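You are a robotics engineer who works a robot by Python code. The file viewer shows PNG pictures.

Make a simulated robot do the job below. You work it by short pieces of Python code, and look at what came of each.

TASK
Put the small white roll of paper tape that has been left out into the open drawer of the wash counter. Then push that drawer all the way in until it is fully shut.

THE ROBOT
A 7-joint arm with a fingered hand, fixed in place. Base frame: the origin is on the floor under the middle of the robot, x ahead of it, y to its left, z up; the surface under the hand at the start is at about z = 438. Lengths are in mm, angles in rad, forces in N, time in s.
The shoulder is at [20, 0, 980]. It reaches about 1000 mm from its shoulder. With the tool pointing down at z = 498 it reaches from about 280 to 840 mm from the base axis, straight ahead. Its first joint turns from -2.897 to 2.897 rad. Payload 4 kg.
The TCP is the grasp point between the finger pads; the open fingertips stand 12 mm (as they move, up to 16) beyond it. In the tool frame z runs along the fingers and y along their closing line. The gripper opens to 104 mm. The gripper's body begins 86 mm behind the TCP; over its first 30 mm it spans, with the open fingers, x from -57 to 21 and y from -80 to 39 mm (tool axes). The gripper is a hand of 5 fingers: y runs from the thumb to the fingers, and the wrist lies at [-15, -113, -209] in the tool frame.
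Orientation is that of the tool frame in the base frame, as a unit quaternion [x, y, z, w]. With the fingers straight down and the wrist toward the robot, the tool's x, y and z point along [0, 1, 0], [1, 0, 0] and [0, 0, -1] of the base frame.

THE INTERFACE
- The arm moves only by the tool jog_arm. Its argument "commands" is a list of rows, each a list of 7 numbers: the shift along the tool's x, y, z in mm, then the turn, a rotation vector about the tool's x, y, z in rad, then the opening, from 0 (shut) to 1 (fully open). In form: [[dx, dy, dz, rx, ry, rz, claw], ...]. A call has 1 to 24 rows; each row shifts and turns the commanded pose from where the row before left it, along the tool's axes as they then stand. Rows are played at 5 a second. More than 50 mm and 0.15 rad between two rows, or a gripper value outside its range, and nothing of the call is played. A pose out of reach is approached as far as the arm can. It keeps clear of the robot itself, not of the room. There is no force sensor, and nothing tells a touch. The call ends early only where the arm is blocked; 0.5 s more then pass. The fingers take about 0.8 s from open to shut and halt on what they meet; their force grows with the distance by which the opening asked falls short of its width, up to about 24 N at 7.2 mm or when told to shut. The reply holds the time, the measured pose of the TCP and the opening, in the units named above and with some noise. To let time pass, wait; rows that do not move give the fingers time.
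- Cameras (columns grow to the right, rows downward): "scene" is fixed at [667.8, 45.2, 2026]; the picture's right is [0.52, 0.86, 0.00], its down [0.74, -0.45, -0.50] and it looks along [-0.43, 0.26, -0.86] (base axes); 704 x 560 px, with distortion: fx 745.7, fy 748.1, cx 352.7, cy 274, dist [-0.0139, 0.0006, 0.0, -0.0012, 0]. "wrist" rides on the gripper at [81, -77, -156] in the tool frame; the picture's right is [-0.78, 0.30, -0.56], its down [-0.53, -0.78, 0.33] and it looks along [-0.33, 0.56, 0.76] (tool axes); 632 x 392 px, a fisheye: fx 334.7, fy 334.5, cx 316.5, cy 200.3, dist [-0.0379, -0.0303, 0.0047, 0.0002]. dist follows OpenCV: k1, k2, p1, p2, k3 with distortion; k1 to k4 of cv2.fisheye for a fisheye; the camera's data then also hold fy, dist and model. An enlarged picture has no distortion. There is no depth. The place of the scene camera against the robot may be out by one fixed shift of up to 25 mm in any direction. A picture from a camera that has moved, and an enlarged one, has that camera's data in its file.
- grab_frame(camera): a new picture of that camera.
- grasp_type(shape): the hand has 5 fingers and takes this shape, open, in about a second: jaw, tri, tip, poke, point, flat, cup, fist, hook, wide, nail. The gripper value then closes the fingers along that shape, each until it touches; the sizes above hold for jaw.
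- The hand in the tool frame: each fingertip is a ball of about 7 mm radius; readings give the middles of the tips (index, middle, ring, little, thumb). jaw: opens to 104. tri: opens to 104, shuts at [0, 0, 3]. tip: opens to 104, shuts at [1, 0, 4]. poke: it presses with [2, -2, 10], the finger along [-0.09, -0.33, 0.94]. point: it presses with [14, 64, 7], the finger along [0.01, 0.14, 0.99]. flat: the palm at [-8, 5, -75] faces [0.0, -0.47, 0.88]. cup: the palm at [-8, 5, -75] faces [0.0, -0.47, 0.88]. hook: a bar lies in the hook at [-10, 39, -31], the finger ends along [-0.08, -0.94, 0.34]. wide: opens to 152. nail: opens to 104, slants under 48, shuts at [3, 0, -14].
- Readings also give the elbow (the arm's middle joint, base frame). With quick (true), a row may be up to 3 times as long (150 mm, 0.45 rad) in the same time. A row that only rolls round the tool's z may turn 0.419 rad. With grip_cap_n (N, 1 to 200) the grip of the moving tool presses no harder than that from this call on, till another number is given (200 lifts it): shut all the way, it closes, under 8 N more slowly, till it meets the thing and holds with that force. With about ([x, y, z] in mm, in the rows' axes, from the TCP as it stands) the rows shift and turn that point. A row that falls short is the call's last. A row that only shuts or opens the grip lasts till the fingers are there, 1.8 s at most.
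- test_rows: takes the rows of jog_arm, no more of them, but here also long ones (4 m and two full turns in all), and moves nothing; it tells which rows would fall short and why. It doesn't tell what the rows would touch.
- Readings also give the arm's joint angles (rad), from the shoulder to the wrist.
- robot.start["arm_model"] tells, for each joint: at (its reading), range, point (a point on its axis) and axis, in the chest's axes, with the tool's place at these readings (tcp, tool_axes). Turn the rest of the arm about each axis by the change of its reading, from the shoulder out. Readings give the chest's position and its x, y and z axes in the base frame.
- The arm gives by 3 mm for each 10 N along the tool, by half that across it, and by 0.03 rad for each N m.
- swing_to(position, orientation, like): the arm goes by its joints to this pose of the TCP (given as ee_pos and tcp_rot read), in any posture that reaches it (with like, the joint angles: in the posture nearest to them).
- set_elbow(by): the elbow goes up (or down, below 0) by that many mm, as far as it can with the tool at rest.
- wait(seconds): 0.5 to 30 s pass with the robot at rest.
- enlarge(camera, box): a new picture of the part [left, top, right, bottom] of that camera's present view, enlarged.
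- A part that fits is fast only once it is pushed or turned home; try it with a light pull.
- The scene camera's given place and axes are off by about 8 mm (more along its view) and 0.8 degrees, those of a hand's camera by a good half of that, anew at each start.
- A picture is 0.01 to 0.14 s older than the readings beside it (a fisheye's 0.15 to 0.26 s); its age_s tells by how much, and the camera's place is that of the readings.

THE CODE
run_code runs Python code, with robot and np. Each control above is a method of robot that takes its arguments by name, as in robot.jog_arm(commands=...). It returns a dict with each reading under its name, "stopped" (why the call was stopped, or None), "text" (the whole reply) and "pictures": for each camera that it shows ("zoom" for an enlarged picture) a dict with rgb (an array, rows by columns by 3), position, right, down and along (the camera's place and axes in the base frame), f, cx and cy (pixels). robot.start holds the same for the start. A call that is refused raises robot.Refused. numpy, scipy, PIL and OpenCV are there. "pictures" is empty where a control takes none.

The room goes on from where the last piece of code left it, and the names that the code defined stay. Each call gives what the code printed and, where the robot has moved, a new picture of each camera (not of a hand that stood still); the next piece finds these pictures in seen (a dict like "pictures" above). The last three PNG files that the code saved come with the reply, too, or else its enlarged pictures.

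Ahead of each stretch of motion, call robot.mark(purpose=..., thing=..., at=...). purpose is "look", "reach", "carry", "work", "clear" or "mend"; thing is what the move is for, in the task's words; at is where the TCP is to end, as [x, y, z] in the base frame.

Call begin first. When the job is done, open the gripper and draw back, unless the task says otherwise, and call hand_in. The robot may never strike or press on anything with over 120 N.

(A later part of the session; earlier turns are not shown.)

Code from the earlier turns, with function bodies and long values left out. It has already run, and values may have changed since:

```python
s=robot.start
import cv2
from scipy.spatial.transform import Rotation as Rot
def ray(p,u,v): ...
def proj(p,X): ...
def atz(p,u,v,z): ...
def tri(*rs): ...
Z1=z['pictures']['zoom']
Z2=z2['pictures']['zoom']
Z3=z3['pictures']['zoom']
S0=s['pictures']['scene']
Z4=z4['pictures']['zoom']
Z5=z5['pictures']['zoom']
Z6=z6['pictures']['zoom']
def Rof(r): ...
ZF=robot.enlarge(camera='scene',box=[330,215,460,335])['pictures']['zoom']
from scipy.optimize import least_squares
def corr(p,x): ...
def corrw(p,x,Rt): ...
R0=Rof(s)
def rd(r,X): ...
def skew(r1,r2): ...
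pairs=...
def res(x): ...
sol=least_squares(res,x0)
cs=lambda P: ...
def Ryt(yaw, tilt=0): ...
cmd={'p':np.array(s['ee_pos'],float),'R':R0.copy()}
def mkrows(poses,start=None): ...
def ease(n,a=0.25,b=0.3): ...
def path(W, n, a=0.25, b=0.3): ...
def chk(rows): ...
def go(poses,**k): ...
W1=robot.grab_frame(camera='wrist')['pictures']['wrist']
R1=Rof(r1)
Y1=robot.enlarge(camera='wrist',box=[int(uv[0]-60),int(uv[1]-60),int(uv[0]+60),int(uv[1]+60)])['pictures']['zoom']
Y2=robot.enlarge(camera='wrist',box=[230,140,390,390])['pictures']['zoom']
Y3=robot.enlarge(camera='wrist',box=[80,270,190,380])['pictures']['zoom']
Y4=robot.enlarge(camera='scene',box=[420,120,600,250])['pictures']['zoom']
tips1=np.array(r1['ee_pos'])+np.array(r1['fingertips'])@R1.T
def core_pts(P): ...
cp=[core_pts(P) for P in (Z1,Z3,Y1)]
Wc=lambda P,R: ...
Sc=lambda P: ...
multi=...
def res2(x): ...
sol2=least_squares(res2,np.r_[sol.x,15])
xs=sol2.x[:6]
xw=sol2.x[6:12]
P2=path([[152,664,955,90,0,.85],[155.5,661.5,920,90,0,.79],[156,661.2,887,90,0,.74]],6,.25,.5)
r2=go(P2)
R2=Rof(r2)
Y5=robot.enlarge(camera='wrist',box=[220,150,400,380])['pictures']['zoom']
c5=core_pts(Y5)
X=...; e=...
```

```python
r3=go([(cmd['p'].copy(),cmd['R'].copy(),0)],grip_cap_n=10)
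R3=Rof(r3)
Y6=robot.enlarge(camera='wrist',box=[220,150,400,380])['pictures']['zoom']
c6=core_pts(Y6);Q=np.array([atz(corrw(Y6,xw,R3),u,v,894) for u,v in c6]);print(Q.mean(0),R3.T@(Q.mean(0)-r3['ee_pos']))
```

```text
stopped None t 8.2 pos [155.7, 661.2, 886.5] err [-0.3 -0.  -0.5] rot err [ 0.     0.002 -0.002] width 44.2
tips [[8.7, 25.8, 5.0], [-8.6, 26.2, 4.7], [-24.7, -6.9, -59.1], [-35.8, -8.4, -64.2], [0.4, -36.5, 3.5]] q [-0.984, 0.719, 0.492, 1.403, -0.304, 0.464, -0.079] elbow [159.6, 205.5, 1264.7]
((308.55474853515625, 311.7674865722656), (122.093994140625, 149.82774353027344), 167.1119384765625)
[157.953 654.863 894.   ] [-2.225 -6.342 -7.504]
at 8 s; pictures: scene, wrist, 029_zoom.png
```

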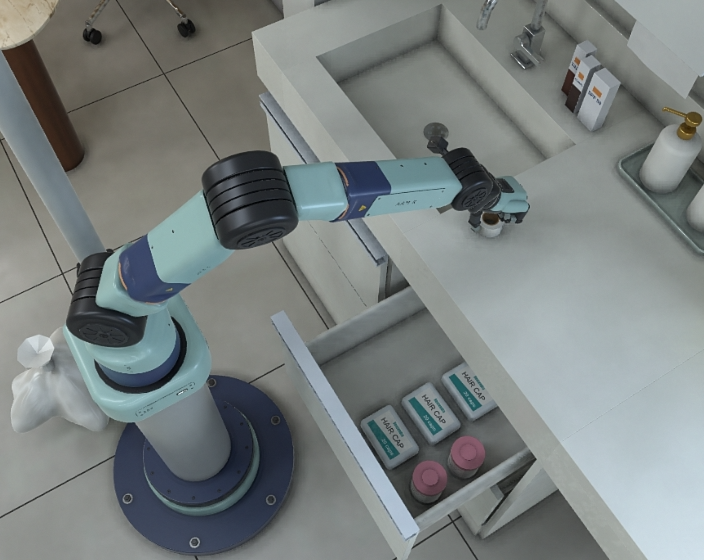

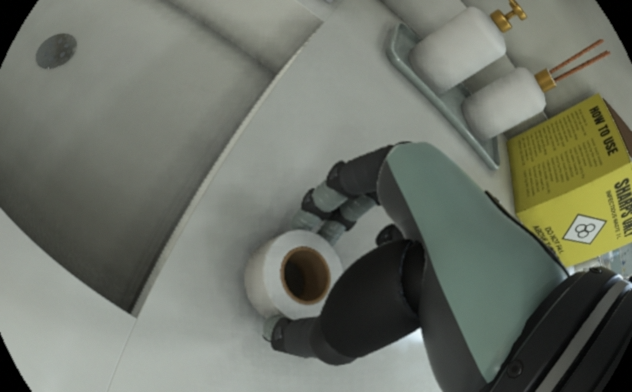

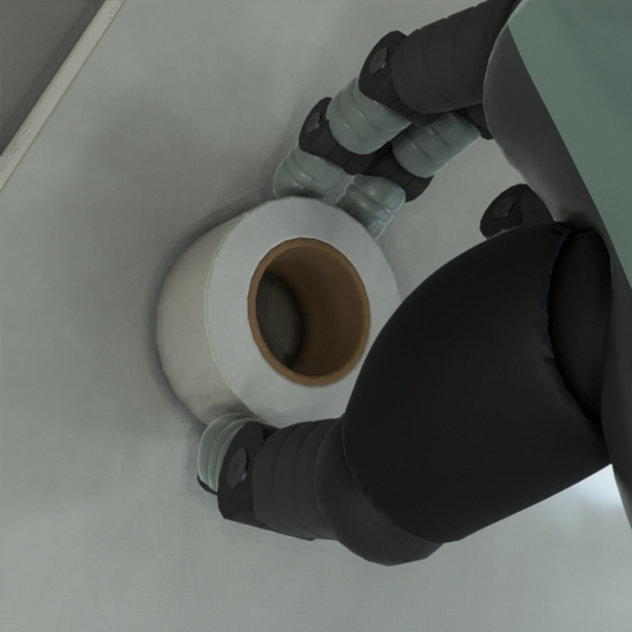

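```python
robot.mark(purpose='carry',thing='roll of paper tape',at=[162,420,457])
P3=path([[156,661.2,887,90,0,0],[156,654,918,92,0,0],[158,565,936,121,0,0],[160,455,920,151,0,0],[161,410,845,166,0,0],[162,406,740,168,0,0],[162,406,640,168,0,0]],22,.18,.2)
chk(mkrows(P3));t=robot.test_rows(commands=mkrows(P3))['text'];print(t)
print(np.array([p[0] for p in P3]).round(0))
if 'every row is in reach' in t and np.linalg.norm(np.array(mkrows(P3))[:,3:6],axis=1).max()<.15:
    r4=go(P3);R4=Rof(r4)
```

```text
22 rows; max step 39.0 max turn 0.145
every row is in reach
fingertips at the last pose, as now bent (base frame): [[136.0, 402.0, 636.0], [140.0, 419.0, 636.0], [175.0, 428.0, 698.0], [179.0, 439.0, 704.0], [198.0, 397.0, 637.0]]
[[156. 660. 892.]
 [156. 658. 908.]
 [156. 652. 920.]
 [156. 637. 927.]
 [157. 615. 932.]
 [157. 590. 935.]
 [158. 566. 936.]
 [158. 540. 935.]
 [159. 513. 932.]
 [159. 486. 928.]
 [160. 461. 922.]
 [160. 439. 908.]
 [161. 419. 875.]
 [161. 410. 840.]
 [161. 408. 806.]
 [162. 406. 771.]
 [162. 406. 736.]
 [162. 406. 703.]
 [162. 406. 675.]
 [162. 406. 656.]
 [162. 406. 644.]
 [162. 406. 640.]]
stopped None t 13.1 pos [164.9, 405.7, 639.4] err [ 2.9 -0.3 -0.6] rot err [-0.003  0.003  0.002] width 43.4
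tips [[9.3, 25.1, 4.4], [-8.6, 26.2, 4.7], [-25.2, -4.8, -64.7], [-37.0, -5.4, -71.1], [0.4, -36.5, 3.5]] q [-0.314, 1.288, 0.915, 1.735, -0.464, 0.757, -1.672] elbow [368.4, 112.4, 1088.5]
at 13 s; pictures: scene, wrist
```

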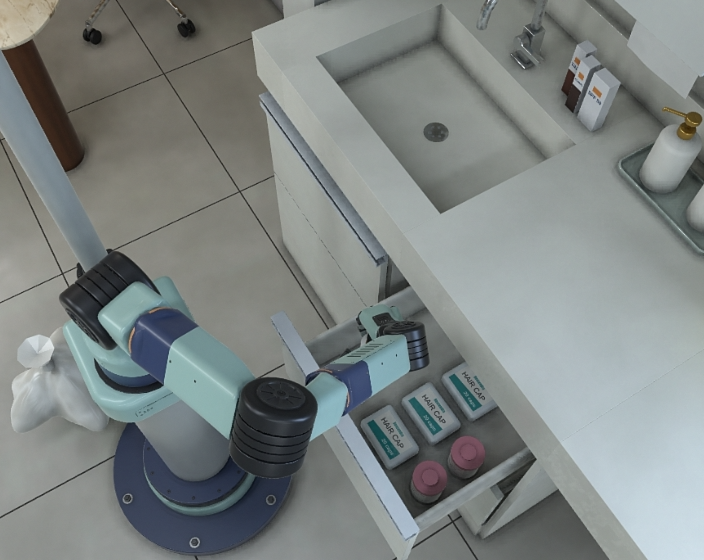

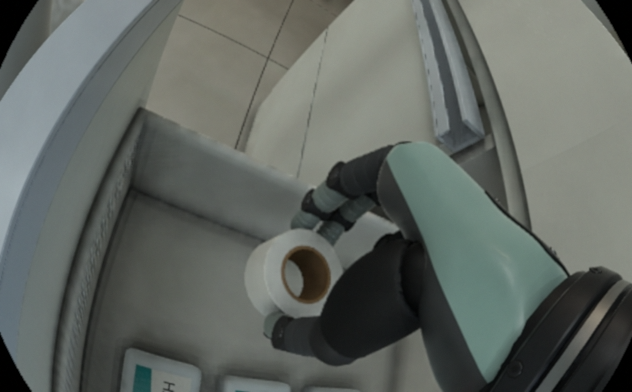

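```python
V1=robot.enlarge(camera='wrist',box=[70,80,290,300])['pictures']['zoom']
V2=robot.enlarge(camera='wrist',box=[100,300,260,392])['pictures']['zoom']
V3=robot.enlarge(camera='wrist',box=[390,50,540,200])['pictures']['zoom']
W4=seen['wrist']
am=s['arm_model'];PT=np.array(am['point']);AX=np.array(am['axis']);AX/=np.linalg.norm(AX,axis=1)[:,None];Q0=np.array(am['at']);RG=np.array(am['range']);CH=np.array([0,0,980.])
def fk(q):
    R=np.eye(3);t=np.zeros(3);ps=[];ax=[]
    for i in range(7):
        ps.append(R@PT[i]+t+CH);ax.append(R@AX[i])
        Ri=Rot.from_rotvec(AX[i]*(q[i]-Q0[i])).as_matrix();t=R@(PT[i]-Ri@PT[i])+t;R=R@Ri
    return R@np.array(am['tcp'])+t+CH,R@np.array(am['tool_axes']).T,np.array(ps),np.array(ax)
def track(q,poses):
    q=np.array(q,float);out=[]
    for p,R,*_ in poses:
        for k in range(30):
            x,Rx,ps,ax=fk(q);J=np.vstack([np.cross(ax,x-ps).T/1000,ax.T]);e=np.r_[(p-x)/1000,Rot.from_matrix(R@Rx.T).as_rotvec()]
            dq=np.linalg.pinv(J)@e;q+=dq*min(1,.03/(np.abs(dq).max()+1e-9))
        out.append(q.copy())
    return out
print(fk(r4['joint angles'])[0],fk(r4['joint angles'])[2])
qq=track(r3['joint angles'],P3)[-1];print('predicted last move',qq,fk(qq)[2][3])
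P4=path([[162,406,640,168,0,0],[162,416,550,168,0,0],[162,425,457,168,0,0]],10)
for q in track(r4['joint angles'],P4)[::3]:
    ps=fk(q)[2];a_,b_=ps[3][1:],ps[5][1:];d=(b_-a_)/np.linalg.norm(b_-a_);v=np.array([274,705])-a_
    print(q,ps[3],ps[5],'gap',abs(v[0]*d[1]-v[1]*d[0]))
```

```text
[164.624 405.516 640.142] [[  20.       0.     790.   ]
 [  20.       0.     980.   ]
 [ 124.125   33.845 1011.845]
 [ 367.08   112.751 1085.98 ]
 [ 338.994  203.562 1010.254]
 [ 279.193  396.632  849.153]
 [ 237.93   405.384  793.289]]
predicted last move [-0.314  1.292  0.922  1.74  -0.481  0.754 -1.659] [ 367.553  112.814 1084.35 ]
[-0.323  1.296  0.908  1.733 -0.47   0.745 -1.672] [ 366.855  116.216 1082.929] [276.03  397.619 844.26 ] gap 186.1649800484794
[-0.375  1.429  0.841  1.638 -0.513  0.697 -1.715] [ 369.987  137.99  1033.635] [276.031 404.854 779.951] gap 144.4788238401011
[-0.428  1.593  0.79   1.491 -0.547  0.669 -1.778] [365.674 157.622 971.394] [276.032 412.524 704.207] gap 99.68117322214371
[-0.452  1.679  0.776  1.403 -0.559  0.667 -1.816] [359.852 165.008 938.988] [276.033 416.038 666.301] gap 78.28942937545342
at 13 s; pictures: 034_zoom.png, 035_zoom.png, 036_zoom.png
```

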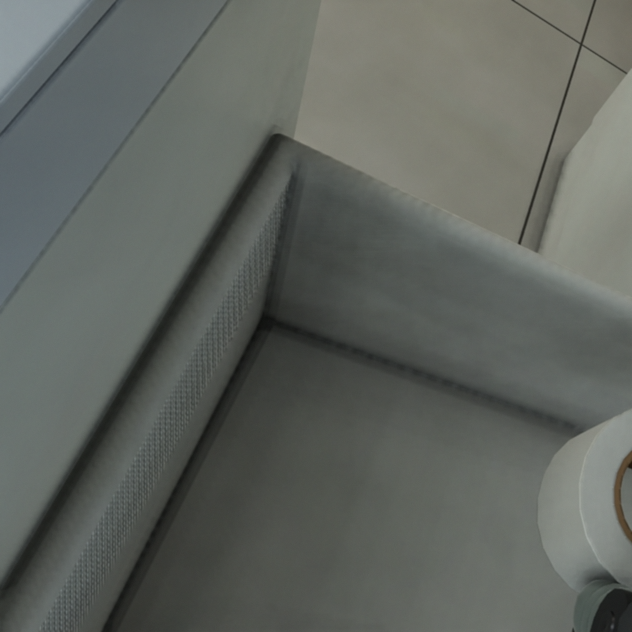

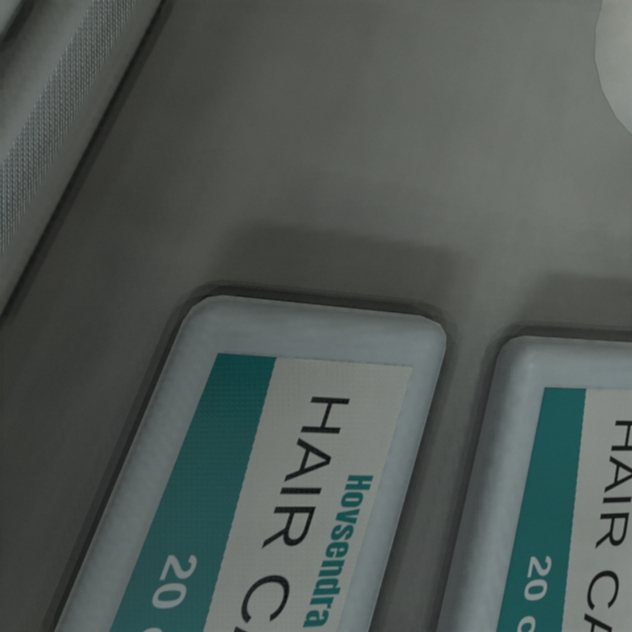

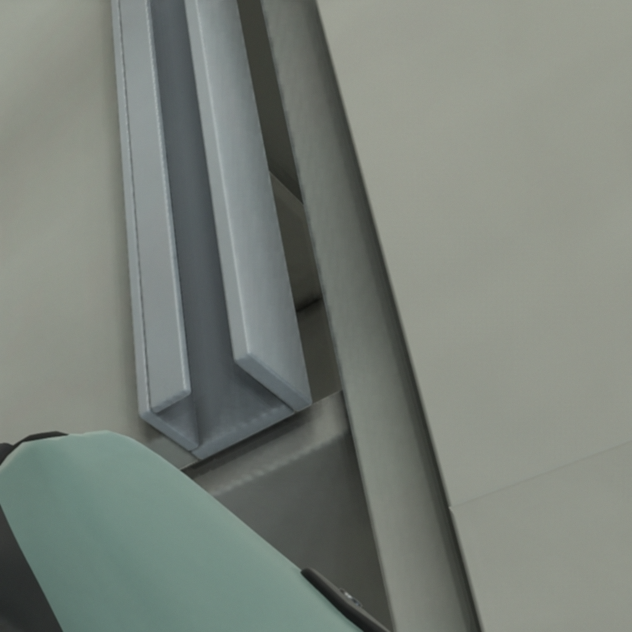

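```python
multi['tealb']=[(Sc(Z6),25,74),(Wc(Z4,R0),313,299),(Wc(V2,R4),218,353)]
more={'tealb':multi.pop('tealb'),'nb outer':[(Sc(ZF),266,211),(Wc(V3,R4),247,358)],'nb inner':[(Sc(ZF),318,183),(Wc(V3,R4),312,403)],'apron':[(Sc(ZF),369,255),(Wc(V3,R4),450,506)],'teal c':[(Sc(Z6),48,63),(Wc(V2,R4),276,358)]}
def res3(x):
    xs,xw=x[:6],x[6:12];r=list(res2(x))
    for n,obs in more.items():
        rs=[ray(f(xs,xw),u,v) for f,u,v in obs];X,_=tri(*rs)
        for q in rs: r+=list(rd(q,X)/1.5)
    # drawer front is level
    r.append((tri(ray(corrw(Z4,xw,R0),373,617),ray(corr(Z5,xs),226,470))[0][2]-tri(*[ray(f(xs,xw),u,v) for f,u,v in more['nb inner']])[0][2])/3)
    return np.array(r)
sol3=least_squares(res3,sol2.x);xs=sol3.x[:6];xw=sol3.x[6:12]
print(sol3.x,sol3.cost)
for n,obs in {**multi,**more}.items(): print(n,*tri(*[ray(f(xs,xw),u,v) for f,u,v in obs]))
for n,a,b in pairs+[('front R inner',(Z4,551,74),(Z6,208,450))]:
    print(n,*tri(ray(corrw(a[0],xw,R0),*a[1:]),ray(corr(b[0],xs),*b[1:])))
for zz in (428,438,448,458):
    print(zz,'left edge: wrist',[atz(corrw(V1,xw,R4),u,v,zz)[:2] for u,v in [(267,319),(580,430)]],'scene',[atz(cs(Z2),u,v,zz)[:2] for u,v in [(165,196),(360,90)]])
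    print('   front edge: wrist',[atz(corrw(V1,xw,R4),u,v,zz)[:2] for u,v in [(267,319),(105,630)]],'start wrist',[atz(corrw(Z4,xw,R0),u,v,zz)[:2] for u,v in [(268,500),(421,151)]])
    print('   cap',[atz(corrw(V2,xw,R4),u,v,zz)[:2] for u,v in [(215,295),(430,317)]])
```

```text
[  8.81   -8.609  -1.696   0.003  -0.014   0.003  -5.54    5.767  -2.181
  -0.003  -0.009  -0.01  215.414   2.597  43.197 866.658 509.256   0.012
  16.33 ] 15.969564570134818
tape [156.917 661.078 894.097] [0.4, 0.4, 0.0]
sinknear [ 89.697 594.171 868.391] [0.4, 0.5, 0.8]
sinkfar [ 86.384 925.292 863.717] [0.1, 0.1]
drain [-92.626 719.12  844.882] [1.4, 1.4]
tealb [257.038 342.863 476.094] [0.1, 0.4, 0.3]
nb outer [ 35.848 494.001 707.294] [0.3, 0.3]
nb inner [ 36.347 520.513 709.29 ] [0.4, 0.4]
apron [ 91.103 509.382 737.807] [0.0, 0.0]
teal c [257.224 359.215 472.383] [0.1, 0.1]
tape [156.891 661.115 894.023] [0.4, 0.4]
knob [432.1   382.891 527.257] [0.7, 0.7]
front L inner [ 39.636 273.144 707.632] [0.4, 0.4]
front L outer [ 40.51  245.501 709.309] [0.5, 0.5]
teal a [350.83  343.522 476.156] [0.6, 0.6]
teal b [257.207 342.866 476.294] [0.2, 0.2]
seam [ 90.031 510.517 868.718] [0.5, 0.5]
front R inner [523.33  277.091 689.061] [1.3, 1.3]
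428 left edge: wrist [array([ 72.107, 286.111]), array([ 71.909, 466.817])] scene [array([ 72.5  , 332.069]), array([ 72.801, 619.574])]
   front edge: wrist [array([ 72.107, 286.111]), array([220.837, 285.532])] start wrist [array([ 79.082, 280.196]), array([494.887, 285.758])]
   cap [array([245.645, 339.036]), array([245.072, 412.826])]
438 left edge: wrist [array([ 76.083, 286.921]), array([ 75.89 , 462.764])] scene [array([ 76.285, 330.218]), array([ 76.583, 615.922])]
   front edge: wrist [array([ 76.083, 286.921]), array([220.809, 286.358])] start wrist [array([ 79.078, 283.615]), array([489.867, 289.11 ])]
   cap [array([244.95 , 338.422]), array([244.393, 410.226])]
448 left edge: wrist [array([ 80.058, 287.732]), array([ 79.871, 458.712])] scene [array([ 80.069, 328.367]), array([ 80.366, 612.27 ])]
   front edge: wrist [array([ 80.058, 287.732]), array([220.782, 287.184])] start wrist [array([ 79.074, 287.034]), array([484.847, 292.461])]
   cap [array([244.255, 337.808]), array([243.713, 407.627])]
458 left edge: wrist [array([ 84.034, 288.542]), array([ 83.851, 454.659])] scene [array([ 83.853, 326.516]), array([ 84.148, 608.618])]
   front edge: wrist [array([ 84.034, 288.542]), array([220.755, 288.011])] start wrist [array([ 79.071, 290.453]), array([479.826, 295.813])]
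   cap [array([243.56 , 337.195]), array([243.034, 405.027])]
at 13 s; pictures: none, as the robot has not moved
```

```python
robot.mark(purpose='carry',thing='roll of paper tape',at=[162,424,458])
P4=path([[162,406,640,168,0,0],[161,417,555,168,0,0],[160,424,474,168,0,0]],9,.25,.45)
chk(mkrows(P4))
r5=go(P4);R5=Rof(r5);W5=robot.grab_frame(camera='wrist')['pictures']['wrist']
print(proj(corrw(W5,xw,R5),[[78,287,443],[78,450,443],[257,343,476]]))
U1=robot.enlarge(camera='wrist',box=[20,20,400,392])['pictures']['zoom']
```

```text
9 rows; max step 28.5 max turn 0.0
stopped None t 15.4 pos [160.3, 421.9, 473.5] err [ 0.3 -2.1 -0.5] rot err [-0.003  0.003  0.002] width 43.4
tips [[9.3, 25.1, 4.4], [-8.7, 25.3, 3.2], [-25.1, -4.0, -64.6], [-37.0, -5.4, -71.1], [0.4, -36.5, 3.5]] q [-0.442, 1.642, 0.778, 1.443, -0.552, 0.667, -1.796] elbow [361.1, 162.3, 949.6]
[[131.737  89.832]
 [327.466 181.686]
 [125.9   406.377]]
at 15 s; pictures: scene, wrist, 039_zoom.png
```

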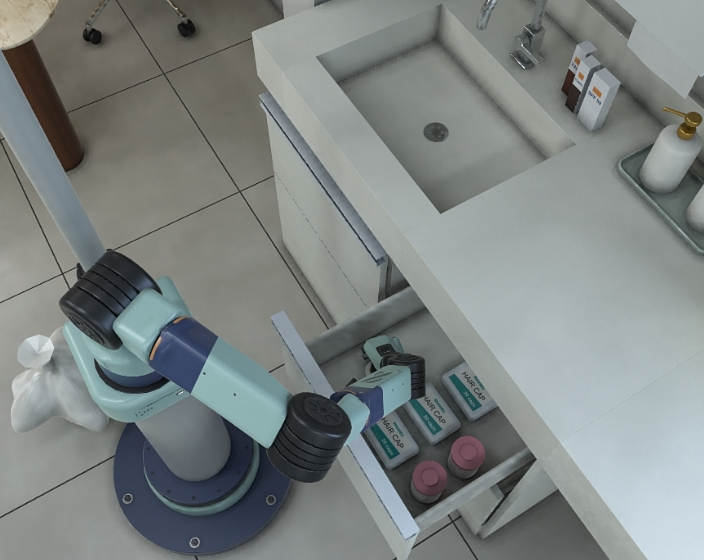

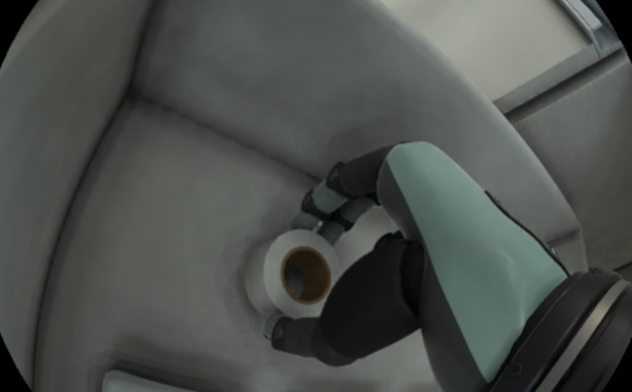

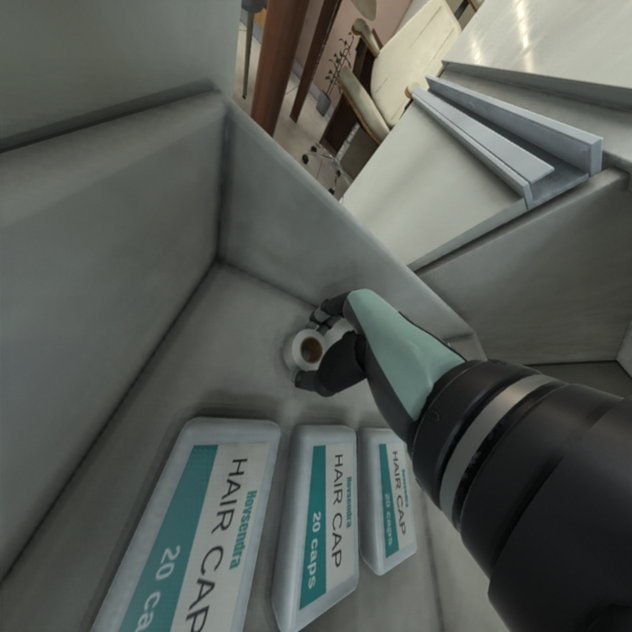

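```python
U2=robot.enlarge(camera='wrist',box=[70,30,210,170])['pictures']['zoom']
print(tri(ray(corrw(W5,xw,R5),130,93),ray(corrw(V1,xw,R4),267,319)))
print(tri(ray(corrw(U1,xw,R5),218,260),ray(corrw(V1,xw,R4),267,319)))
print('teal',tri(ray(corrw(U1,xw,R5),194,445),ray(corrw(V2,xw,R4),218,353)))
U3=robot.enlarge(camera='wrist',box=[220,150,400,380])['pictures']['zoom']
c7=core_pts(U3);Q=np.array([atz(corrw(U3,xw,R5),u,v,r5['ee_pos'][2]+7.5) for u,v in c7]);print(R5.T@(Q.mean(0)-r5['ee_pos']),np.linalg.norm(Q-Q.mean(0),axis=1))
```

```text
(array([ 75.72 , 286.151, 436.231]), [0.7, 0.7])
(array([ 74.112, 286.157, 432.607]), [0.4, 0.4])
teal (array([256.883, 342.568, 474.051]), [0.5, 0.5])
((309.39031982421875, 311.46563720703125), (121.53829193115234, 149.95758056640625), 165.89788818359375)
[-0.893 -7.911 -7.523] [15.663 15.958 16.297 16.522 16.572 16.364 15.958 15.646]
at 15 s; pictures: 041_zoom.png, 042_zoom.png
```

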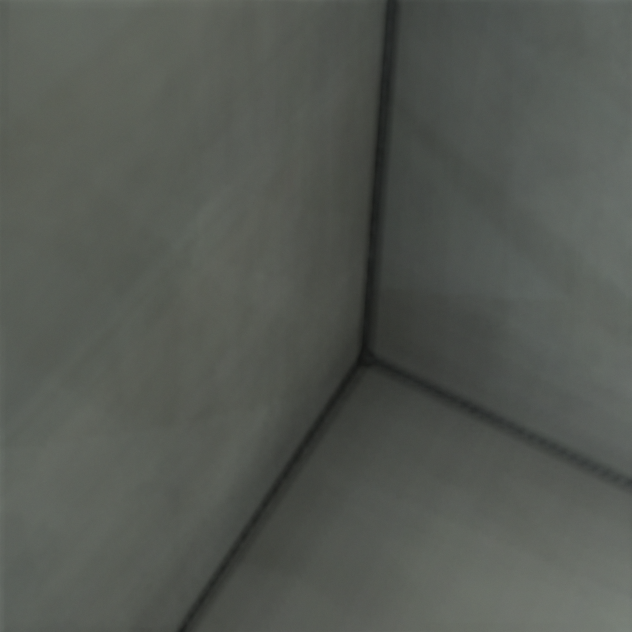

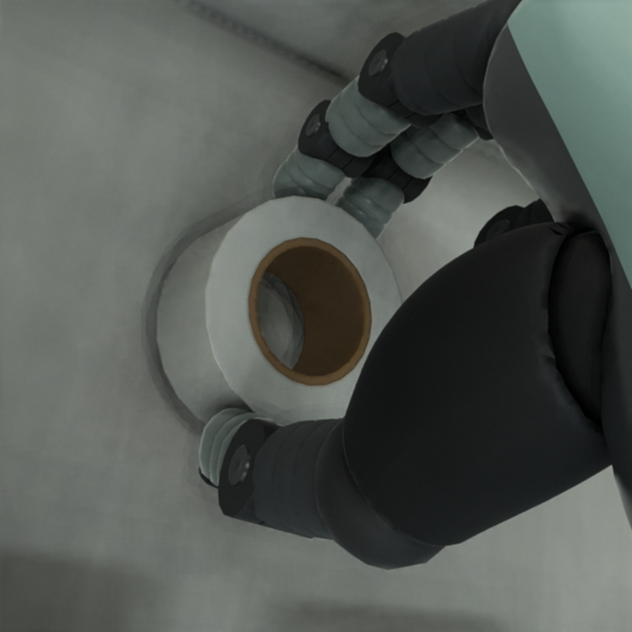

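```python
P5=[(np.array([160,424,zz]),Ryt(168),0) for zz in (467,460.5,457.3,456.2)]
r6=go(P5);R6=Rof(r6)
U4=robot.enlarge(camera='wrist',box=[220,150,400,380])['pictures']['zoom']
c8=core_pts(U4)
```

```text
stopped None t 16.4 pos [161.3, 423.6, 459.2] err [ 1.3 -0.4  3. ] rot err [-0.003  0.003  0.002] width 43.9
tips [[8.3, 23.6, 2.9], [-9.8, 25.2, 3.4], [-25.1, -4.0, -64.6], [-37.0, -5.4, -71.1], [0.4, -36.5, 3.5]] q [-0.449, 1.674, 0.773, 1.412, -0.557, 0.663, -1.81] elbow [362.2, 164.4, 940.3]
((310.30120849609375, 311.8070373535156), (121.98081970214844, 150.4725341796875), 166.56976318359375)
at 16 s; pictures: scene, wrist, 044_zoom.png
```

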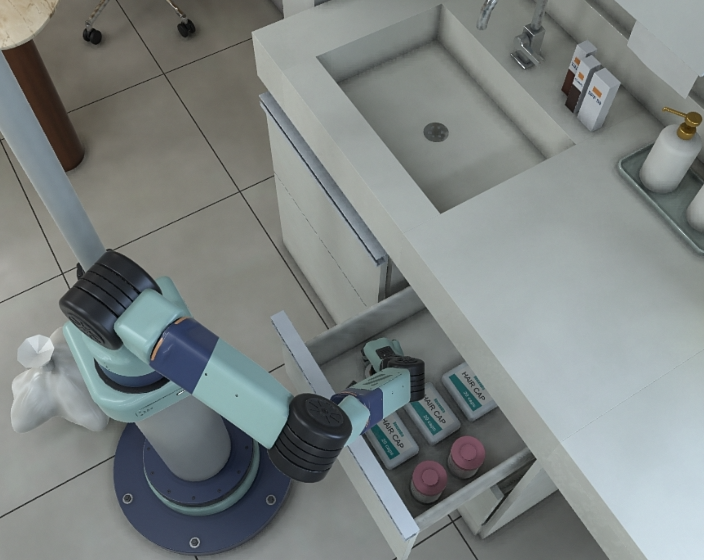

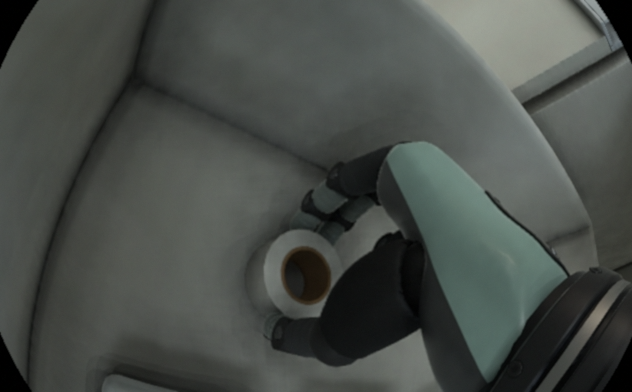

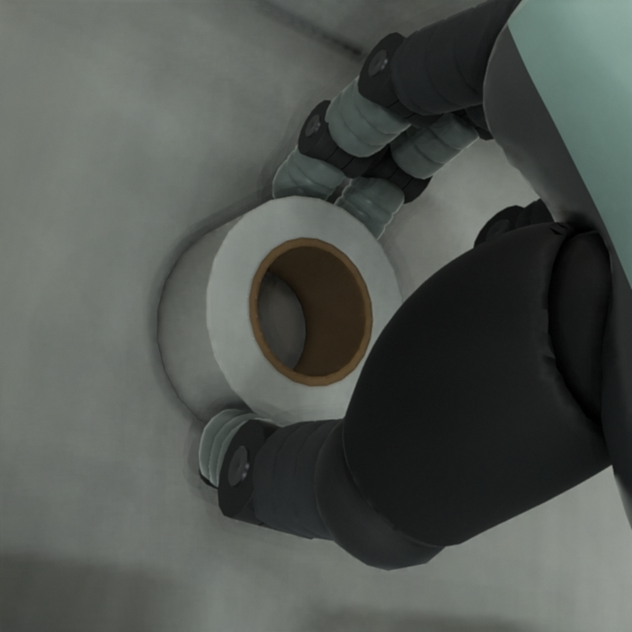

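```python
P6=[(np.array([160,424,457.5]),Ryt(168),.72)]+path([[160,424,457.5,168,0,.72],[160,423,500,168,0,.72],[163,411,600,167,0,.72],[175,398,700,155,3,.76],[195,375,775,138,10,.82]],13,.3,.25)
P7=path([[195,375,775,138,10,.82],[240,285,790,117,22,.9],[280,190,740,99,35,1],[295,160,650,91,43,1],[297,178,588,90,45,1]],16,.2,.3)
P8=path([[297,178,588,90,45,1],[297,440,588,90,45,1]],18,.2,.35)
chk(mkrows(P6));chk(mkrows(P7,P6[-1][:2]));chk(mkrows(P8,P7[-1][:2]))
allp=P6+P7+P8
qs=track(r6['joint angles'],allp)
pts=np.array([[9,66,8],[-9,66,8],[0,-64,8],[0,74,-35],[-58,20,-70],[24,20,-70],[105,-88,-181],[75,-71,-150],[-15,-113,-209]])
def dbox(P,lo,hi): return np.linalg.norm(np.maximum(0,np.maximum(np.array(lo)-P,P-np.array(hi))),axis=1).min()
for (p,R,g),q in zip(allp,qs):
    ps=fk(q)[2];P=p+pts@R.T;fa=np.linspace(ps[3],ps[5],20)
    print(p.round(0),q.round(2),'lim',np.minimum(q-RG[:,0],RG[:,1]-q).min().round(2),'el',ps[3].round(0),'front %.0f fa %.0f apron %.0f wr %.0f body %.0f'%(dbox(P,[35,245,420],[530,275,709]),dbox(fa,[35,245,420],[530,275,709]),dbox(P,[-500,509,738],[900,1000,868]),dbox(fa,[-500,509,738],[900,1000,868]),dbox(P,[-110,-115,0],[125,115,800])))
```

```text
14 rows; max step 36.1 max turn 0.112
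16 rows; max step 36.2 max turn 0.12
18 rows; max step 20.1 max turn 0.0
[160. 424. 458.] [-0.45  1.68  0.77  1.41 -0.56  0.66 -1.81] lim 0.38 el [360. 165. 940.] front 28 fa 75 apron 118 wr 118 body 213
[160. 424. 462.] [-0.45  1.67  0.78  1.42 -0.56  0.66 -1.81] lim 0.39 el [361. 165. 944.] front 28 fa 78 apron 115 wr 115 body 213
[160. 424. 476.] [-0.44  1.64  0.78  1.45 -0.55  0.66 -1.79] lim 0.42 el [363. 163. 955.] front 28 fa 86 apron 108 wr 108 body 212
[160. 423. 498.] [-0.43  1.59  0.79  1.5  -0.54  0.67 -1.77] lim 0.47 el [365. 159. 974.] front 27 fa 100 apron 100 wr 100 body 212
[160. 421. 530.] [-0.41  1.52  0.81  1.56 -0.53  0.68 -1.74] lim 0.54 el [ 368.  152. 1001.] front 25 fa 118 apron 97 wr 98 body 210
[161. 416. 565.] [-0.38  1.44  0.84  1.63 -0.51  0.69 -1.71] lim 0.62 el [ 370.  140. 1030.] front 42 fa 138 apron 103 wr 103 body 205
[163. 411. 601.] [-0.35  1.36  0.87  1.69 -0.49  0.71 -1.69] lim 0.69 el [ 370.  127. 1058.] front 63 fa 159 apron 77 wr 109 body 201
[166. 407. 636.] [-0.3   1.29  0.91  1.74 -0.45  0.71 -1.65] lim 0.77 el [ 369.  109. 1084.] front 87 fa 178 apron 52 wr 119 body 195
[170. 403. 672.] [-0.24  1.23  0.95  1.8  -0.4   0.7  -1.6 ] lim 0.83 el [ 368.   84. 1109.] front 105 fa 196 apron 46 wr 135 body 190
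[176. 397. 705.] [-0.16  1.16  1.    1.86 -0.35  0.68 -1.56] lim 0.8 el [ 365.   56. 1130.] front 94 fa 214 apron 53 wr 158 body 190
[183. 389. 735.] [-0.07  1.12  1.06  1.91 -0.29  0.66 -1.52] lim 0.74 el [ 361.   23. 1146.] front 82 fa 231 apron 64 wr 189 body 192
[189. 382. 758.] [ 0.02  1.09  1.11  1.96 -0.24  0.63 -1.5 ] lim 0.7 el [ 357.   -8. 1156.] front 76 fa 243 apron 75 wr 217 body 192
[194. 377. 771.] [ 0.08  1.08  1.14  1.99 -0.21  0.61 -1.49] lim 0.67 el [ 354.  -27. 1160.] front 75 fa 250 apron 82 wr 235 body 193
[195. 375. 775.] [ 0.1   1.07  1.15  2.   -0.2   0.6  -1.48] lim 0.66 el [ 352.  -34. 1161.] front 75 fa 253 apron 83 wr 241 body 193
[197. 371. 777.] [ 0.13  1.07  1.15  2.01 -0.19  0.59 -1.48] lim 0.65 el [ 352.  -42. 1161.] front 73 fa 253 apron 86 wr 247 body 191
[203. 360. 782.] [ 0.19  1.08  1.17  2.04 -0.18  0.58 -1.49] lim 0.61 el [ 349.  -64. 1160.] front 66 fa 254 apron 95 wr 267 body 186
[213. 341. 787.] [ 0.31  1.1   1.2   2.09 -0.16  0.55 -1.51] lim 0.56 el [ 342. -102. 1154.] front 57 fa 253 apron 112 wr 299 body 176
[225. 316. 789.] [ 0.45  1.13  1.22  2.15 -0.14  0.51 -1.54] lim 0.51 el [ 330. -150. 1140.] front 53 fa 253 apron 134 wr 339 body 163
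[238. 290. 790.] [ 0.59  1.19  1.23  2.19 -0.13  0.49 -1.59] lim 0.46 el [ 312. -197. 1122.] front 51 fa 258 apron 158 wr 379 body 150
[250. 262. 786.] [ 0.74  1.26  1.22  2.23 -0.13  0.48 -1.64] lim 0.42 el [ 286. -245. 1097.] front 54 fa 268 apron 185 wr 422 body 139
[263. 231. 773.] [ 0.9   1.35  1.18  2.25 -0.15  0.49 -1.72] lim 0.4 el [ 251. -290. 1063.] front 69 fa 278 apron 216 wr 466 body 123
[274. 204. 754.] [ 1.03  1.45  1.12  2.24 -0.17  0.51 -1.8 ] lim 0.41 el [ 214. -324. 1024.] front 74 fa 290 apron 245 wr 506 body 101
[282. 186. 733.] [ 1.13  1.55  1.07  2.22 -0.2   0.54 -1.88] lim 0.44 el [ 184. -343.  988.] front 57 fa 298 apron 265 wr 534 body 83
[289. 172. 705.] [ 1.2   1.66  1.    2.17 -0.22  0.57 -1.96] lim 0.4 el [ 156. -353.  947.] front 35 fa 304 apron 281 wr 556 body 73
[293. 162. 671.] [ 1.26  1.76  0.93  2.1  -0.24  0.6  -2.04] lim 0.3 el [ 133. -356.  908.] front 28 fa 309 apron 294 wr 570 body 70
[295. 160. 641.] [ 1.29  1.84  0.88  2.03 -0.26  0.63 -2.1 ] lim 0.22 el [ 123. -351.  878.] front 31 fa 311 apron 301 wr 575 body 68
[296. 165. 618.] [ 1.29  1.9   0.85  1.98 -0.27  0.65 -2.14] lim 0.15 el [ 121. -344.  855.] front 27 fa 307 apron 302 wr 573 body 67
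[297. 172. 601.] [ 1.28  1.95  0.84  1.94 -0.28  0.65 -2.16] lim 0.11 el [ 122. -338.  840.] front 21 fa 301 apron 301 wr 569 body 67
[297. 176. 591.] [ 1.27  1.97  0.83  1.92 -0.29  0.65 -2.18] lim 0.08 el [ 123. -334.  831.] front 16 fa 297 apron 300 wr 566 body 67
[297. 178. 588.] [ 1.27  1.98  0.83  1.91 -0.29  0.65 -2.18] lim 0.08 el [ 124. -332.  828.] front 15 fa 295 apron 299 wr 565 body 67
[297. 181. 588.] [ 1.26  1.99  0.83  1.91 -0.29  0.64 -2.18] lim 0.07 el [ 126. -331.  826.] front 12 fa 292 apron 297 wr 562 body 67
[297. 189. 588.] [ 1.25  2.    0.83  1.91 -0.29  0.62 -2.17] lim 0.06 el [ 130. -328.  823.] front 4 fa 284 apron 289 wr 554 body 67
[297. 203. 588.] [ 1.22  2.01  0.84  1.92 -0.29  0.59 -2.17] lim 0.05 el [ 138. -322.  817.] front 0 fa 270 apron 276 wr 540 body 67
[297. 222. 588.] [ 1.18  2.04  0.85  1.92 -0.3   0.54 -2.16] lim 0.02 el [ 150. -314.  809.] front 0 fa 251 apron 259 wr 522 body 67
[297. 242. 588.] [ 1.13  2.06  0.86  1.92 -0.3   0.49 -2.15] lim -0.0 el [ 162. -304.  800.] front 0 fa 231 apron 241 wr 502 body 67
[297. 262. 588.] [ 1.09  2.09  0.87  1.91 -0.3   0.45 -2.14] lim -0.03 el [ 173. -292.  792.] front 15 fa 211 apron 223 wr 482 body 67
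[297. 282. 588.] [ 1.04  2.11  0.89  1.91 -0.31  0.41 -2.14] lim -0.05 el [ 185. -280.  784.] front 0 fa 191 apron 206 wr 462 body 67
[297. 302. 588.] [ 0.99  2.14  0.91  1.9  -0.31  0.36 -2.13] lim -0.08 el [ 197. -267.  776.] front 0 fa 171 apron 189 wr 442 body 67
[297. 323. 588.] [ 0.93  2.16  0.93  1.89 -0.31  0.33 -2.12] lim -0.1 el [ 208. -253.  769.] front 8 fa 151 apron 173 wr 423 body 69
[297. 343. 588.] [ 0.87  2.18  0.96  1.87 -0.31  0.29 -2.11] lim -0.12 el [ 219. -239.  762.] front 28 fa 131 apron 157 wr 403 body 77
[297. 363. 588.] [ 0.82  2.2   0.99  1.85 -0.31  0.25 -2.11] lim -0.14 el [ 230. -223.  755.] front 39 fa 110 apron 139 wr 383 body 88
[297. 383. 588.] [ 0.76  2.22  1.02  1.83 -0.31  0.22 -2.1 ] lim -0.16 el [ 240. -207.  749.] front 19 fa 91 apron 123 wr 364 body 102
[297. 400. 588.] [ 0.7   2.24  1.05  1.81 -0.31  0.2  -2.09] lim -0.18 el [ 248. -192.  744.] front 1 fa 73 apron 109 wr 347 body 116
[297. 415. 588.] [ 0.65  2.25  1.07  1.79 -0.31  0.18 -2.09] lim -0.19 el [ 254. -180.  740.] front 0 fa 59 apron 99 wr 333 body 128
[297. 426. 588.] [ 0.62  2.26  1.09  1.78 -0.3   0.16 -2.09] lim -0.2 el [ 259. -170.  738.] front 0 fa 48 apron 92 wr 322 body 138
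[297. 434. 588.] [ 0.59  2.27  1.11  1.77 -0.3   0.15 -2.08] lim -0.21 el [ 262. -163.  736.] front 2 fa 40 apron 87 wr 314 body 145
[297. 438. 588.] [ 0.58  2.27  1.12  1.76 -0.3   0.15 -2.08] lim -0.21 el [ 264. -158.  735.] front 0 fa 35 apron 85 wr 310 body 149
[297. 440. 588.] [ 0.57  2.27  1.12  1.76 -0.3   0.14 -2.08] lim -0.21 el [ 264. -157.  735.] front 0 fa 33 apron 84 wr 308 body 151
at 16 s; pictures: none, as the robot has not moved
```

```python
P6=[(np.array([160,424,457.5]),Ryt(168),.72)]+path([[160,424,457.5,168,0,.72],[160,423,500,168,0,.72],[163,411,600,167,0,.72],[175,398,695,156,2,.72],[198,372,762,140,5,.72]],13,.3,.25)
P7=path([[198,372,762,140,5,.72],[245,290,772,118,9,.45],[288,205,738,100,13,.1],[302,180,660,92,15,0],[305,190,598,90,15,0]],14,.2,.3)
P8=path([[305,190,598,90,15,0],[305,462,598,90,15,0]],18,.2,.35)
chk(mkrows(P6));chk(mkrows(P7,P6[-1][:2]));chk(mkrows(P8,P7[-1][:2]))
allp=P6+P7+P8
qs=track(r6['joint angles'],allp)
for (p,R,g),q in list(zip(allp,qs))[8::1]:
    w=8+52*g
    pts=np.array([[9,w+7,11],[-9,w+7,11],[0,-w-7,11],[0,52+22*g,-33],[-58,20,-70],[24,39,-86],[105,-88,-181],[75,-71,-150],[-15,-113,-209]])
    ps=fk(q)[2];P=p+pts@R.T;fa=np.linspace(ps[3],ps[5],20)
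    print(p.round(0),q.round(2),'lim',np.minimum(q-RG[:,0],RG[:,1]-q).min().round(2),'el',ps[3].round(0),'front %.0f fa %.0f apron %.0f wr %.0f body %.0f'%(dbox(P,[35,245,420],[530,275,709]),dbox(fa,[35,245,420],[530,275,709]),dbox(P,[-500,509,738],[900,1000,868]),dbox(fa,[-500,509,738],[900,1000,868]),dbox(P,[-110,-115,0],[125,115,800])))
print(robot.test_rows(commands=mkrows(allp[1::2]))['text'])
```

```text
14 rows; max step 34.5 max turn 0.102
14 rows; max step 37.3 max turn 0.119
18 rows; max step 20.8 max turn 0.0
[169. 404. 662.] [-0.26  1.24  0.94  1.79 -0.42  0.7  -1.61] lim 0.82 el [ 367.   92. 1103.] front 107 fa 191 apron 45 wr 129 body 191
[175. 398. 694.] [-0.19  1.17  0.98  1.84 -0.37  0.69 -1.56] lim 0.81 el [ 364.   67. 1127.] front 102 fa 210 apron 51 wr 149 body 190
[183. 390. 724.] [-0.11  1.11  1.02  1.9  -0.32  0.66 -1.52] lim 0.76 el [ 359.   38. 1148.] front 89 fa 227 apron 61 wr 178 body 191
[191. 380. 745.] [-0.03  1.06  1.06  1.94 -0.28  0.63 -1.48] lim 0.71 el [ 352.   11. 1164.] front 79 fa 241 apron 73 wr 206 body 192
[196. 374. 758.] [ 0.02  1.04  1.09  1.97 -0.25  0.61 -1.46] lim 0.68 el [ 347.   -6. 1173.] front 75 fa 250 apron 81 wr 223 body 193
[198. 372. 762.] [ 0.04  1.03  1.09  1.98 -0.24  0.6  -1.45] lim 0.67 el [ 345.  -12. 1176.] front 74 fa 253 apron 84 wr 229 body 193
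[201. 368. 764.] [ 0.06  1.02  1.1   2.   -0.23  0.59 -1.45] lim 0.66 el [ 344.  -19. 1178.] front 71 fa 253 apron 89 wr 237 body 191
[208. 355. 767.] [ 0.12  1.01  1.11  2.04 -0.21  0.56 -1.45] lim 0.62 el [ 339.  -40. 1183.] front 62 fa 255 apron 104 wr 257 body 185
[221. 332. 771.] [ 0.23  0.99  1.13  2.09 -0.19  0.51 -1.44] lim 0.56 el [ 330.  -74. 1187.] front 51 fa 256 apron 129 wr 291 body 176
[236. 307. 772.] [ 0.36  0.99  1.14  2.15 -0.17  0.46 -1.45] lim 0.5 el [ 318. -112. 1188.] front 46 fa 259 apron 153 wr 329 body 164
[251. 279. 771.] [ 0.49  1.    1.15  2.2  -0.16  0.42 -1.47] lim 0.45 el [ 302. -150. 1186.] front 45 fa 266 apron 181 wr 367 body 153
[267. 247. 763.] [ 0.63  1.03  1.14  2.24 -0.16  0.38 -1.5 ] lim 0.41 el [ 284. -191. 1175.] front 44 fa 274 apron 214 wr 408 body 142
[282. 217. 748.] [ 0.74  1.08  1.1   2.26 -0.17  0.34 -1.54] lim 0.39 el [ 267. -227. 1159.] front 33 fa 281 apron 246 wr 444 body 133
[291. 199. 729.] [ 0.8   1.14  1.06  2.27 -0.19  0.3  -1.58] lim 0.38 el [ 259. -249. 1139.] front 28 fa 282 apron 266 wr 467 body 117
[298. 186. 697.] [ 0.84  1.23  0.98  2.26 -0.23  0.24 -1.63] lim 0.4 el [ 260. -267. 1106.] front 37 fa 273 apron 281 wr 483 body 93
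[302. 180. 662.] [ 0.84  1.33  0.91  2.22 -0.27  0.18 -1.67] lim 0.43 el [ 266. -276. 1070.] front 23 fa 260 apron 289 wr 492 body 78
[304. 182. 634.] [ 0.83  1.4   0.86  2.19 -0.29  0.14 -1.7 ] lim 0.46 el [ 274. -275. 1044.] front 22 fa 247 apron 292 wr 491 body 76
[305. 185. 614.] [ 0.81  1.45  0.83  2.16 -0.31  0.11 -1.71] lim 0.49 el [ 281. -273. 1024.] front 18 fa 237 apron 293 wr 487 body 75
[305. 189. 602.] [ 0.79  1.49  0.81  2.14 -0.31  0.09 -1.72] lim 0.51 el [ 285. -270. 1012.] front 15 fa 230 apron 293 wr 484 body 75
[305. 190. 598.] [ 0.79  1.5   0.8   2.13 -0.32  0.09 -1.73] lim 0.52 el [ 287. -269. 1008.] front 13 fa 227 apron 293 wr 483 body 75
[305. 193. 598.] [ 0.78  1.5   0.8   2.13 -0.32  0.08 -1.72] lim 0.52 el [ 290. -266. 1008.] front 10 fa 224 apron 290 wr 480 body 75
[305. 202. 598.] [ 0.75  1.5   0.81  2.13 -0.31  0.06 -1.71] lim 0.52 el [ 297. -259. 1007.] front 2 fa 216 apron 282 wr 471 body 75
[305. 216. 598.] [ 0.71  1.5   0.81  2.13 -0.29  0.03 -1.7 ] lim 0.53 el [ 308. -246. 1006.] front 0 fa 202 apron 269 wr 457 body 75
[305. 236. 598.] [ 0.64  1.51  0.82  2.12 -0.27 -0.01 -1.68] lim 0.54 el [ 323. -228. 1004.] front 0 fa 184 apron 250 wr 437 body 75
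[305. 257. 598.] [ 0.58  1.51  0.83  2.1  -0.25 -0.05 -1.66] lim 0.55 el [ 338. -207. 1003.] front 0 fa 164 apron 231 wr 416 body 76
[305. 278. 598.] [ 0.51  1.51  0.84  2.09 -0.23 -0.08 -1.64] lim 0.55 el [ 351. -186. 1002.] front 0 fa 145 apron 212 wr 395 body 81
[305. 298. 598.] [ 0.45  1.51  0.85  2.06 -0.2  -0.11 -1.62] lim 0.55 el [ 362. -164. 1002.] front 12 fa 126 apron 194 wr 374 body 91
[305. 319. 598.] [ 0.38  1.51  0.86  2.04 -0.18 -0.14 -1.6 ] lim 0.54 el [ 372. -142. 1001.] front 33 fa 109 apron 176 wr 353 body 104
[305. 340. 598.] [ 0.32  1.51  0.87  2.01 -0.15 -0.16 -1.58] lim 0.54 el [ 380. -120. 1001.] front 20 fa 92 apron 159 wr 333 body 120
[305. 361. 598.] [ 0.26  1.51  0.88  1.99 -0.13 -0.18 -1.57] lim 0.54 el [ 387.  -97. 1001.] front 16 fa 78 apron 141 wr 312 body 137
[305. 382. 598.] [ 0.2   1.51  0.89  1.95 -0.1  -0.19 -1.55] lim 0.55 el [ 392.  -75. 1002.] front 16 fa 67 apron 121 wr 291 body 154
[305. 402. 598.] [ 0.14  1.51  0.89  1.92 -0.08 -0.2  -1.54] lim 0.55 el [ 396.  -53. 1002.] front 25 fa 62 apron 102 wr 270 body 173
[305. 421. 598.] [ 0.09  1.51  0.9   1.88 -0.06 -0.21 -1.52] lim 0.55 el [ 398.  -34. 1003.] front 41 fa 62 apron 87 wr 252 body 189
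[305. 436. 598.] [ 0.05  1.51  0.9   1.86 -0.04 -0.21 -1.51] lim 0.55 el [ 399.  -18. 1003.] front 50 fa 62 apron 75 wr 237 body 203
[305. 447. 598.] [ 0.02  1.51  0.9   1.83 -0.03 -0.21 -1.51] lim 0.55 el [ 399.   -6. 1003.] front 58 fa 62 apron 66 wr 226 body 214
[305. 455. 598.] [-0.01  1.51  0.9   1.82 -0.02 -0.21 -1.5 ] lim 0.55 el [ 399.    2. 1004.] front 64 fa 64 apron 60 wr 217 body 222
[305. 460. 598.] [-0.02  1.51  0.91  1.81 -0.01 -0.21 -1.5 ] lim 0.55 el [ 399.    7. 1004.] front 65 fa 65 apron 57 wr 212 body 226
[305. 462. 598.] [-0.02  1.51  0.91  1.8  -0.01 -0.21 -1.5 ] lim 0.55 el [ 399.    9. 1004.] front 66 fa 66 apron 56 wr 211 body 228
every row is in reach
fingertips at the last pose, as now bent (base frame): [[297.0, 485.0, 600.0], [315.0, 486.0, 601.0], [331.0, 441.0, 659.0], [343.0, 437.0, 665.0], [305.0, 427.0, 585.0]]
at 16 s; pictures: scene, wrist
```

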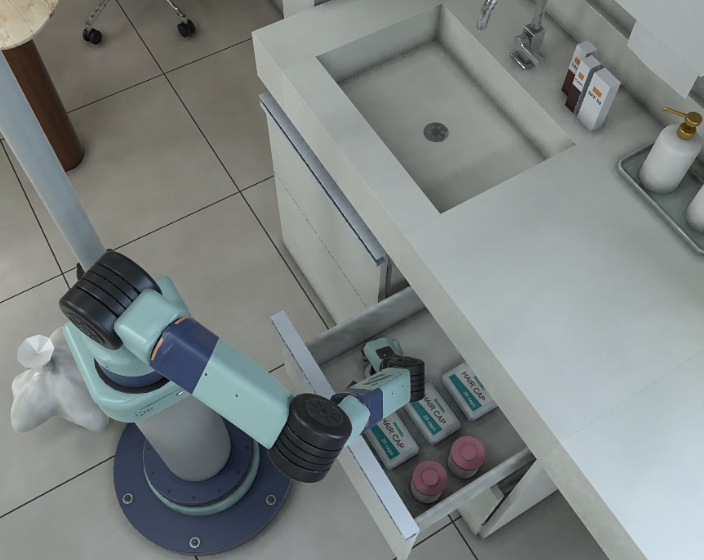

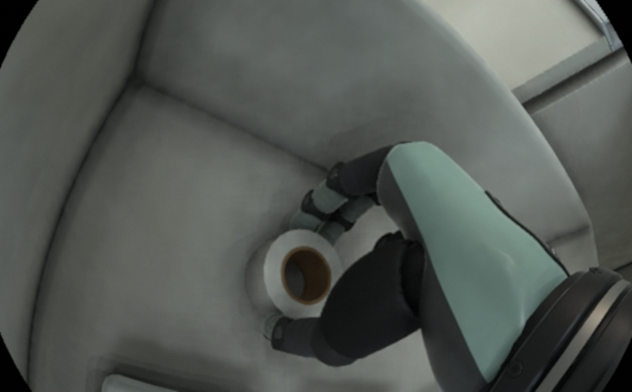

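```python
robot.mark(purpose='clear',thing='roll of paper tape',at=[198,372,762])
P6=[(cmd['p'].copy(),cmd['R'].copy(),.72)]+path([[160,424,456.2,168,0,.72],[160,423,500,168,0,.72],[163,411,600,167,0,.72],[175,398,695,156,2,.72],[198,372,762,140,5,.72]],13,.3,.25)
rows=mkrows(P6);print(rows[0]);chk(rows)
_mk=mkrows
def mkrows(poses,start=None):
    return [[0.0 if abs(v)<1e-7 else v for v in r] for r in _mk(poses,start)]
r7=go(P6);R7=Rof(r7)
T1=robot.enlarge(camera='scene',box=[260,270,560,560])['pictures']['zoom']
```

```text
[0.0, 0.0, 0.0, 0.0, 0.0, 0.0, 0.72]
14 rows; max step 34.6 max turn 0.103
stopped None t 20.4 pos [198.4, 371.0, 761.6] err [ 0.4 -1.  -0.4] rot err [ 0.    -0.003  0.004] width 75.7
tips [[9.3, 44.5, 3.7], [-9.3, 44.5, 2.8], [-24.9, -7.2, -56.4], [-35.6, -8.1, -62.5], [-0.1, -46.2, 2.7]] q [0.037, 1.026, 1.093, 1.986, -0.239, 0.599, -1.452] elbow [344.2, -11.6, 1174.4]
at 20 s; pictures: scene, wrist, 049_zoom.png
```

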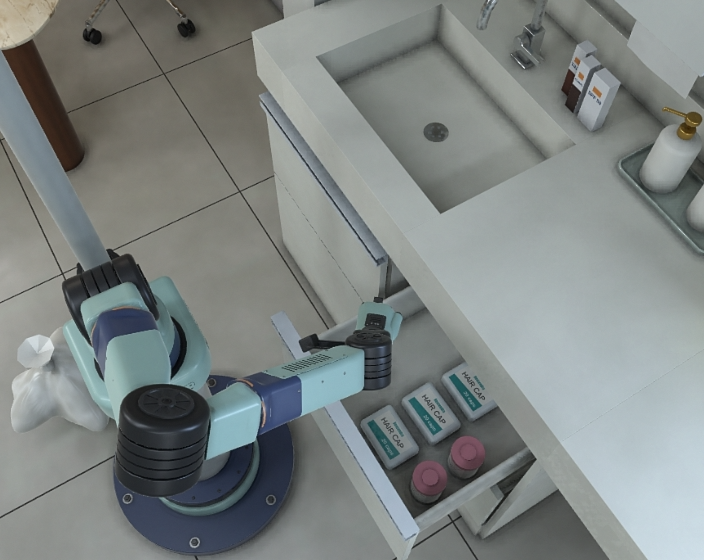

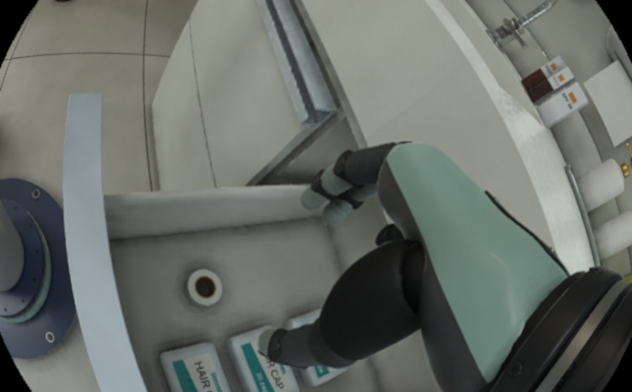

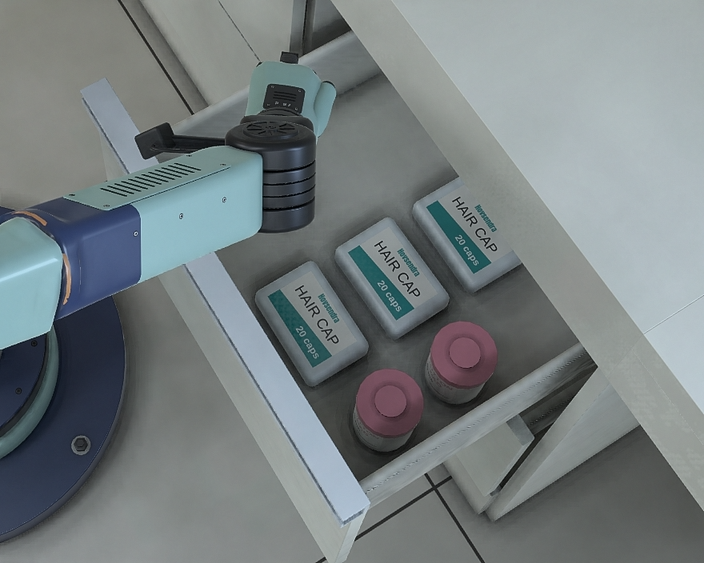

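```python
robot.mark(purpose='reach',thing='drawer of the wash counter',at=[305,186,598])
P7=path([[198,372,762,140,5,.72],[245,290,772,118,10,.45],[288,200,740,100,15,.1],[302,176,660,92,18,0],[305,186,598,90,18,0]],14,.2,.3)
chk(mkrows(P7))
r8=go(P7,grip_cap_n=200);R8=Rof(r8)
T2=robot.enlarge(camera='scene',box=[260,290,460,480])['pictures']['zoom']
```

```text
14 rows; max step 38.5 max turn 0.121
stopped None t 23.8 pos [305.4, 186.1, 598.7] err [0.4 0.1 0.7] rot err [ 0.003 -0.001 -0.004] width 0.0
tips [[10.5, 2.1, 3.5], [-8.7, 1.9, 3.0], [-25.2, -7.1, -61.0], [-35.7, -6.8, -67.2], [0.4, -1.3, 1.1]] q [0.86, 1.555, 0.82, 2.119, -0.36, 0.143, -1.752] elbow [268.5, -288.7, 986.9]
at 24 s; pictures: scene, wrist, 052_zoom.png
```

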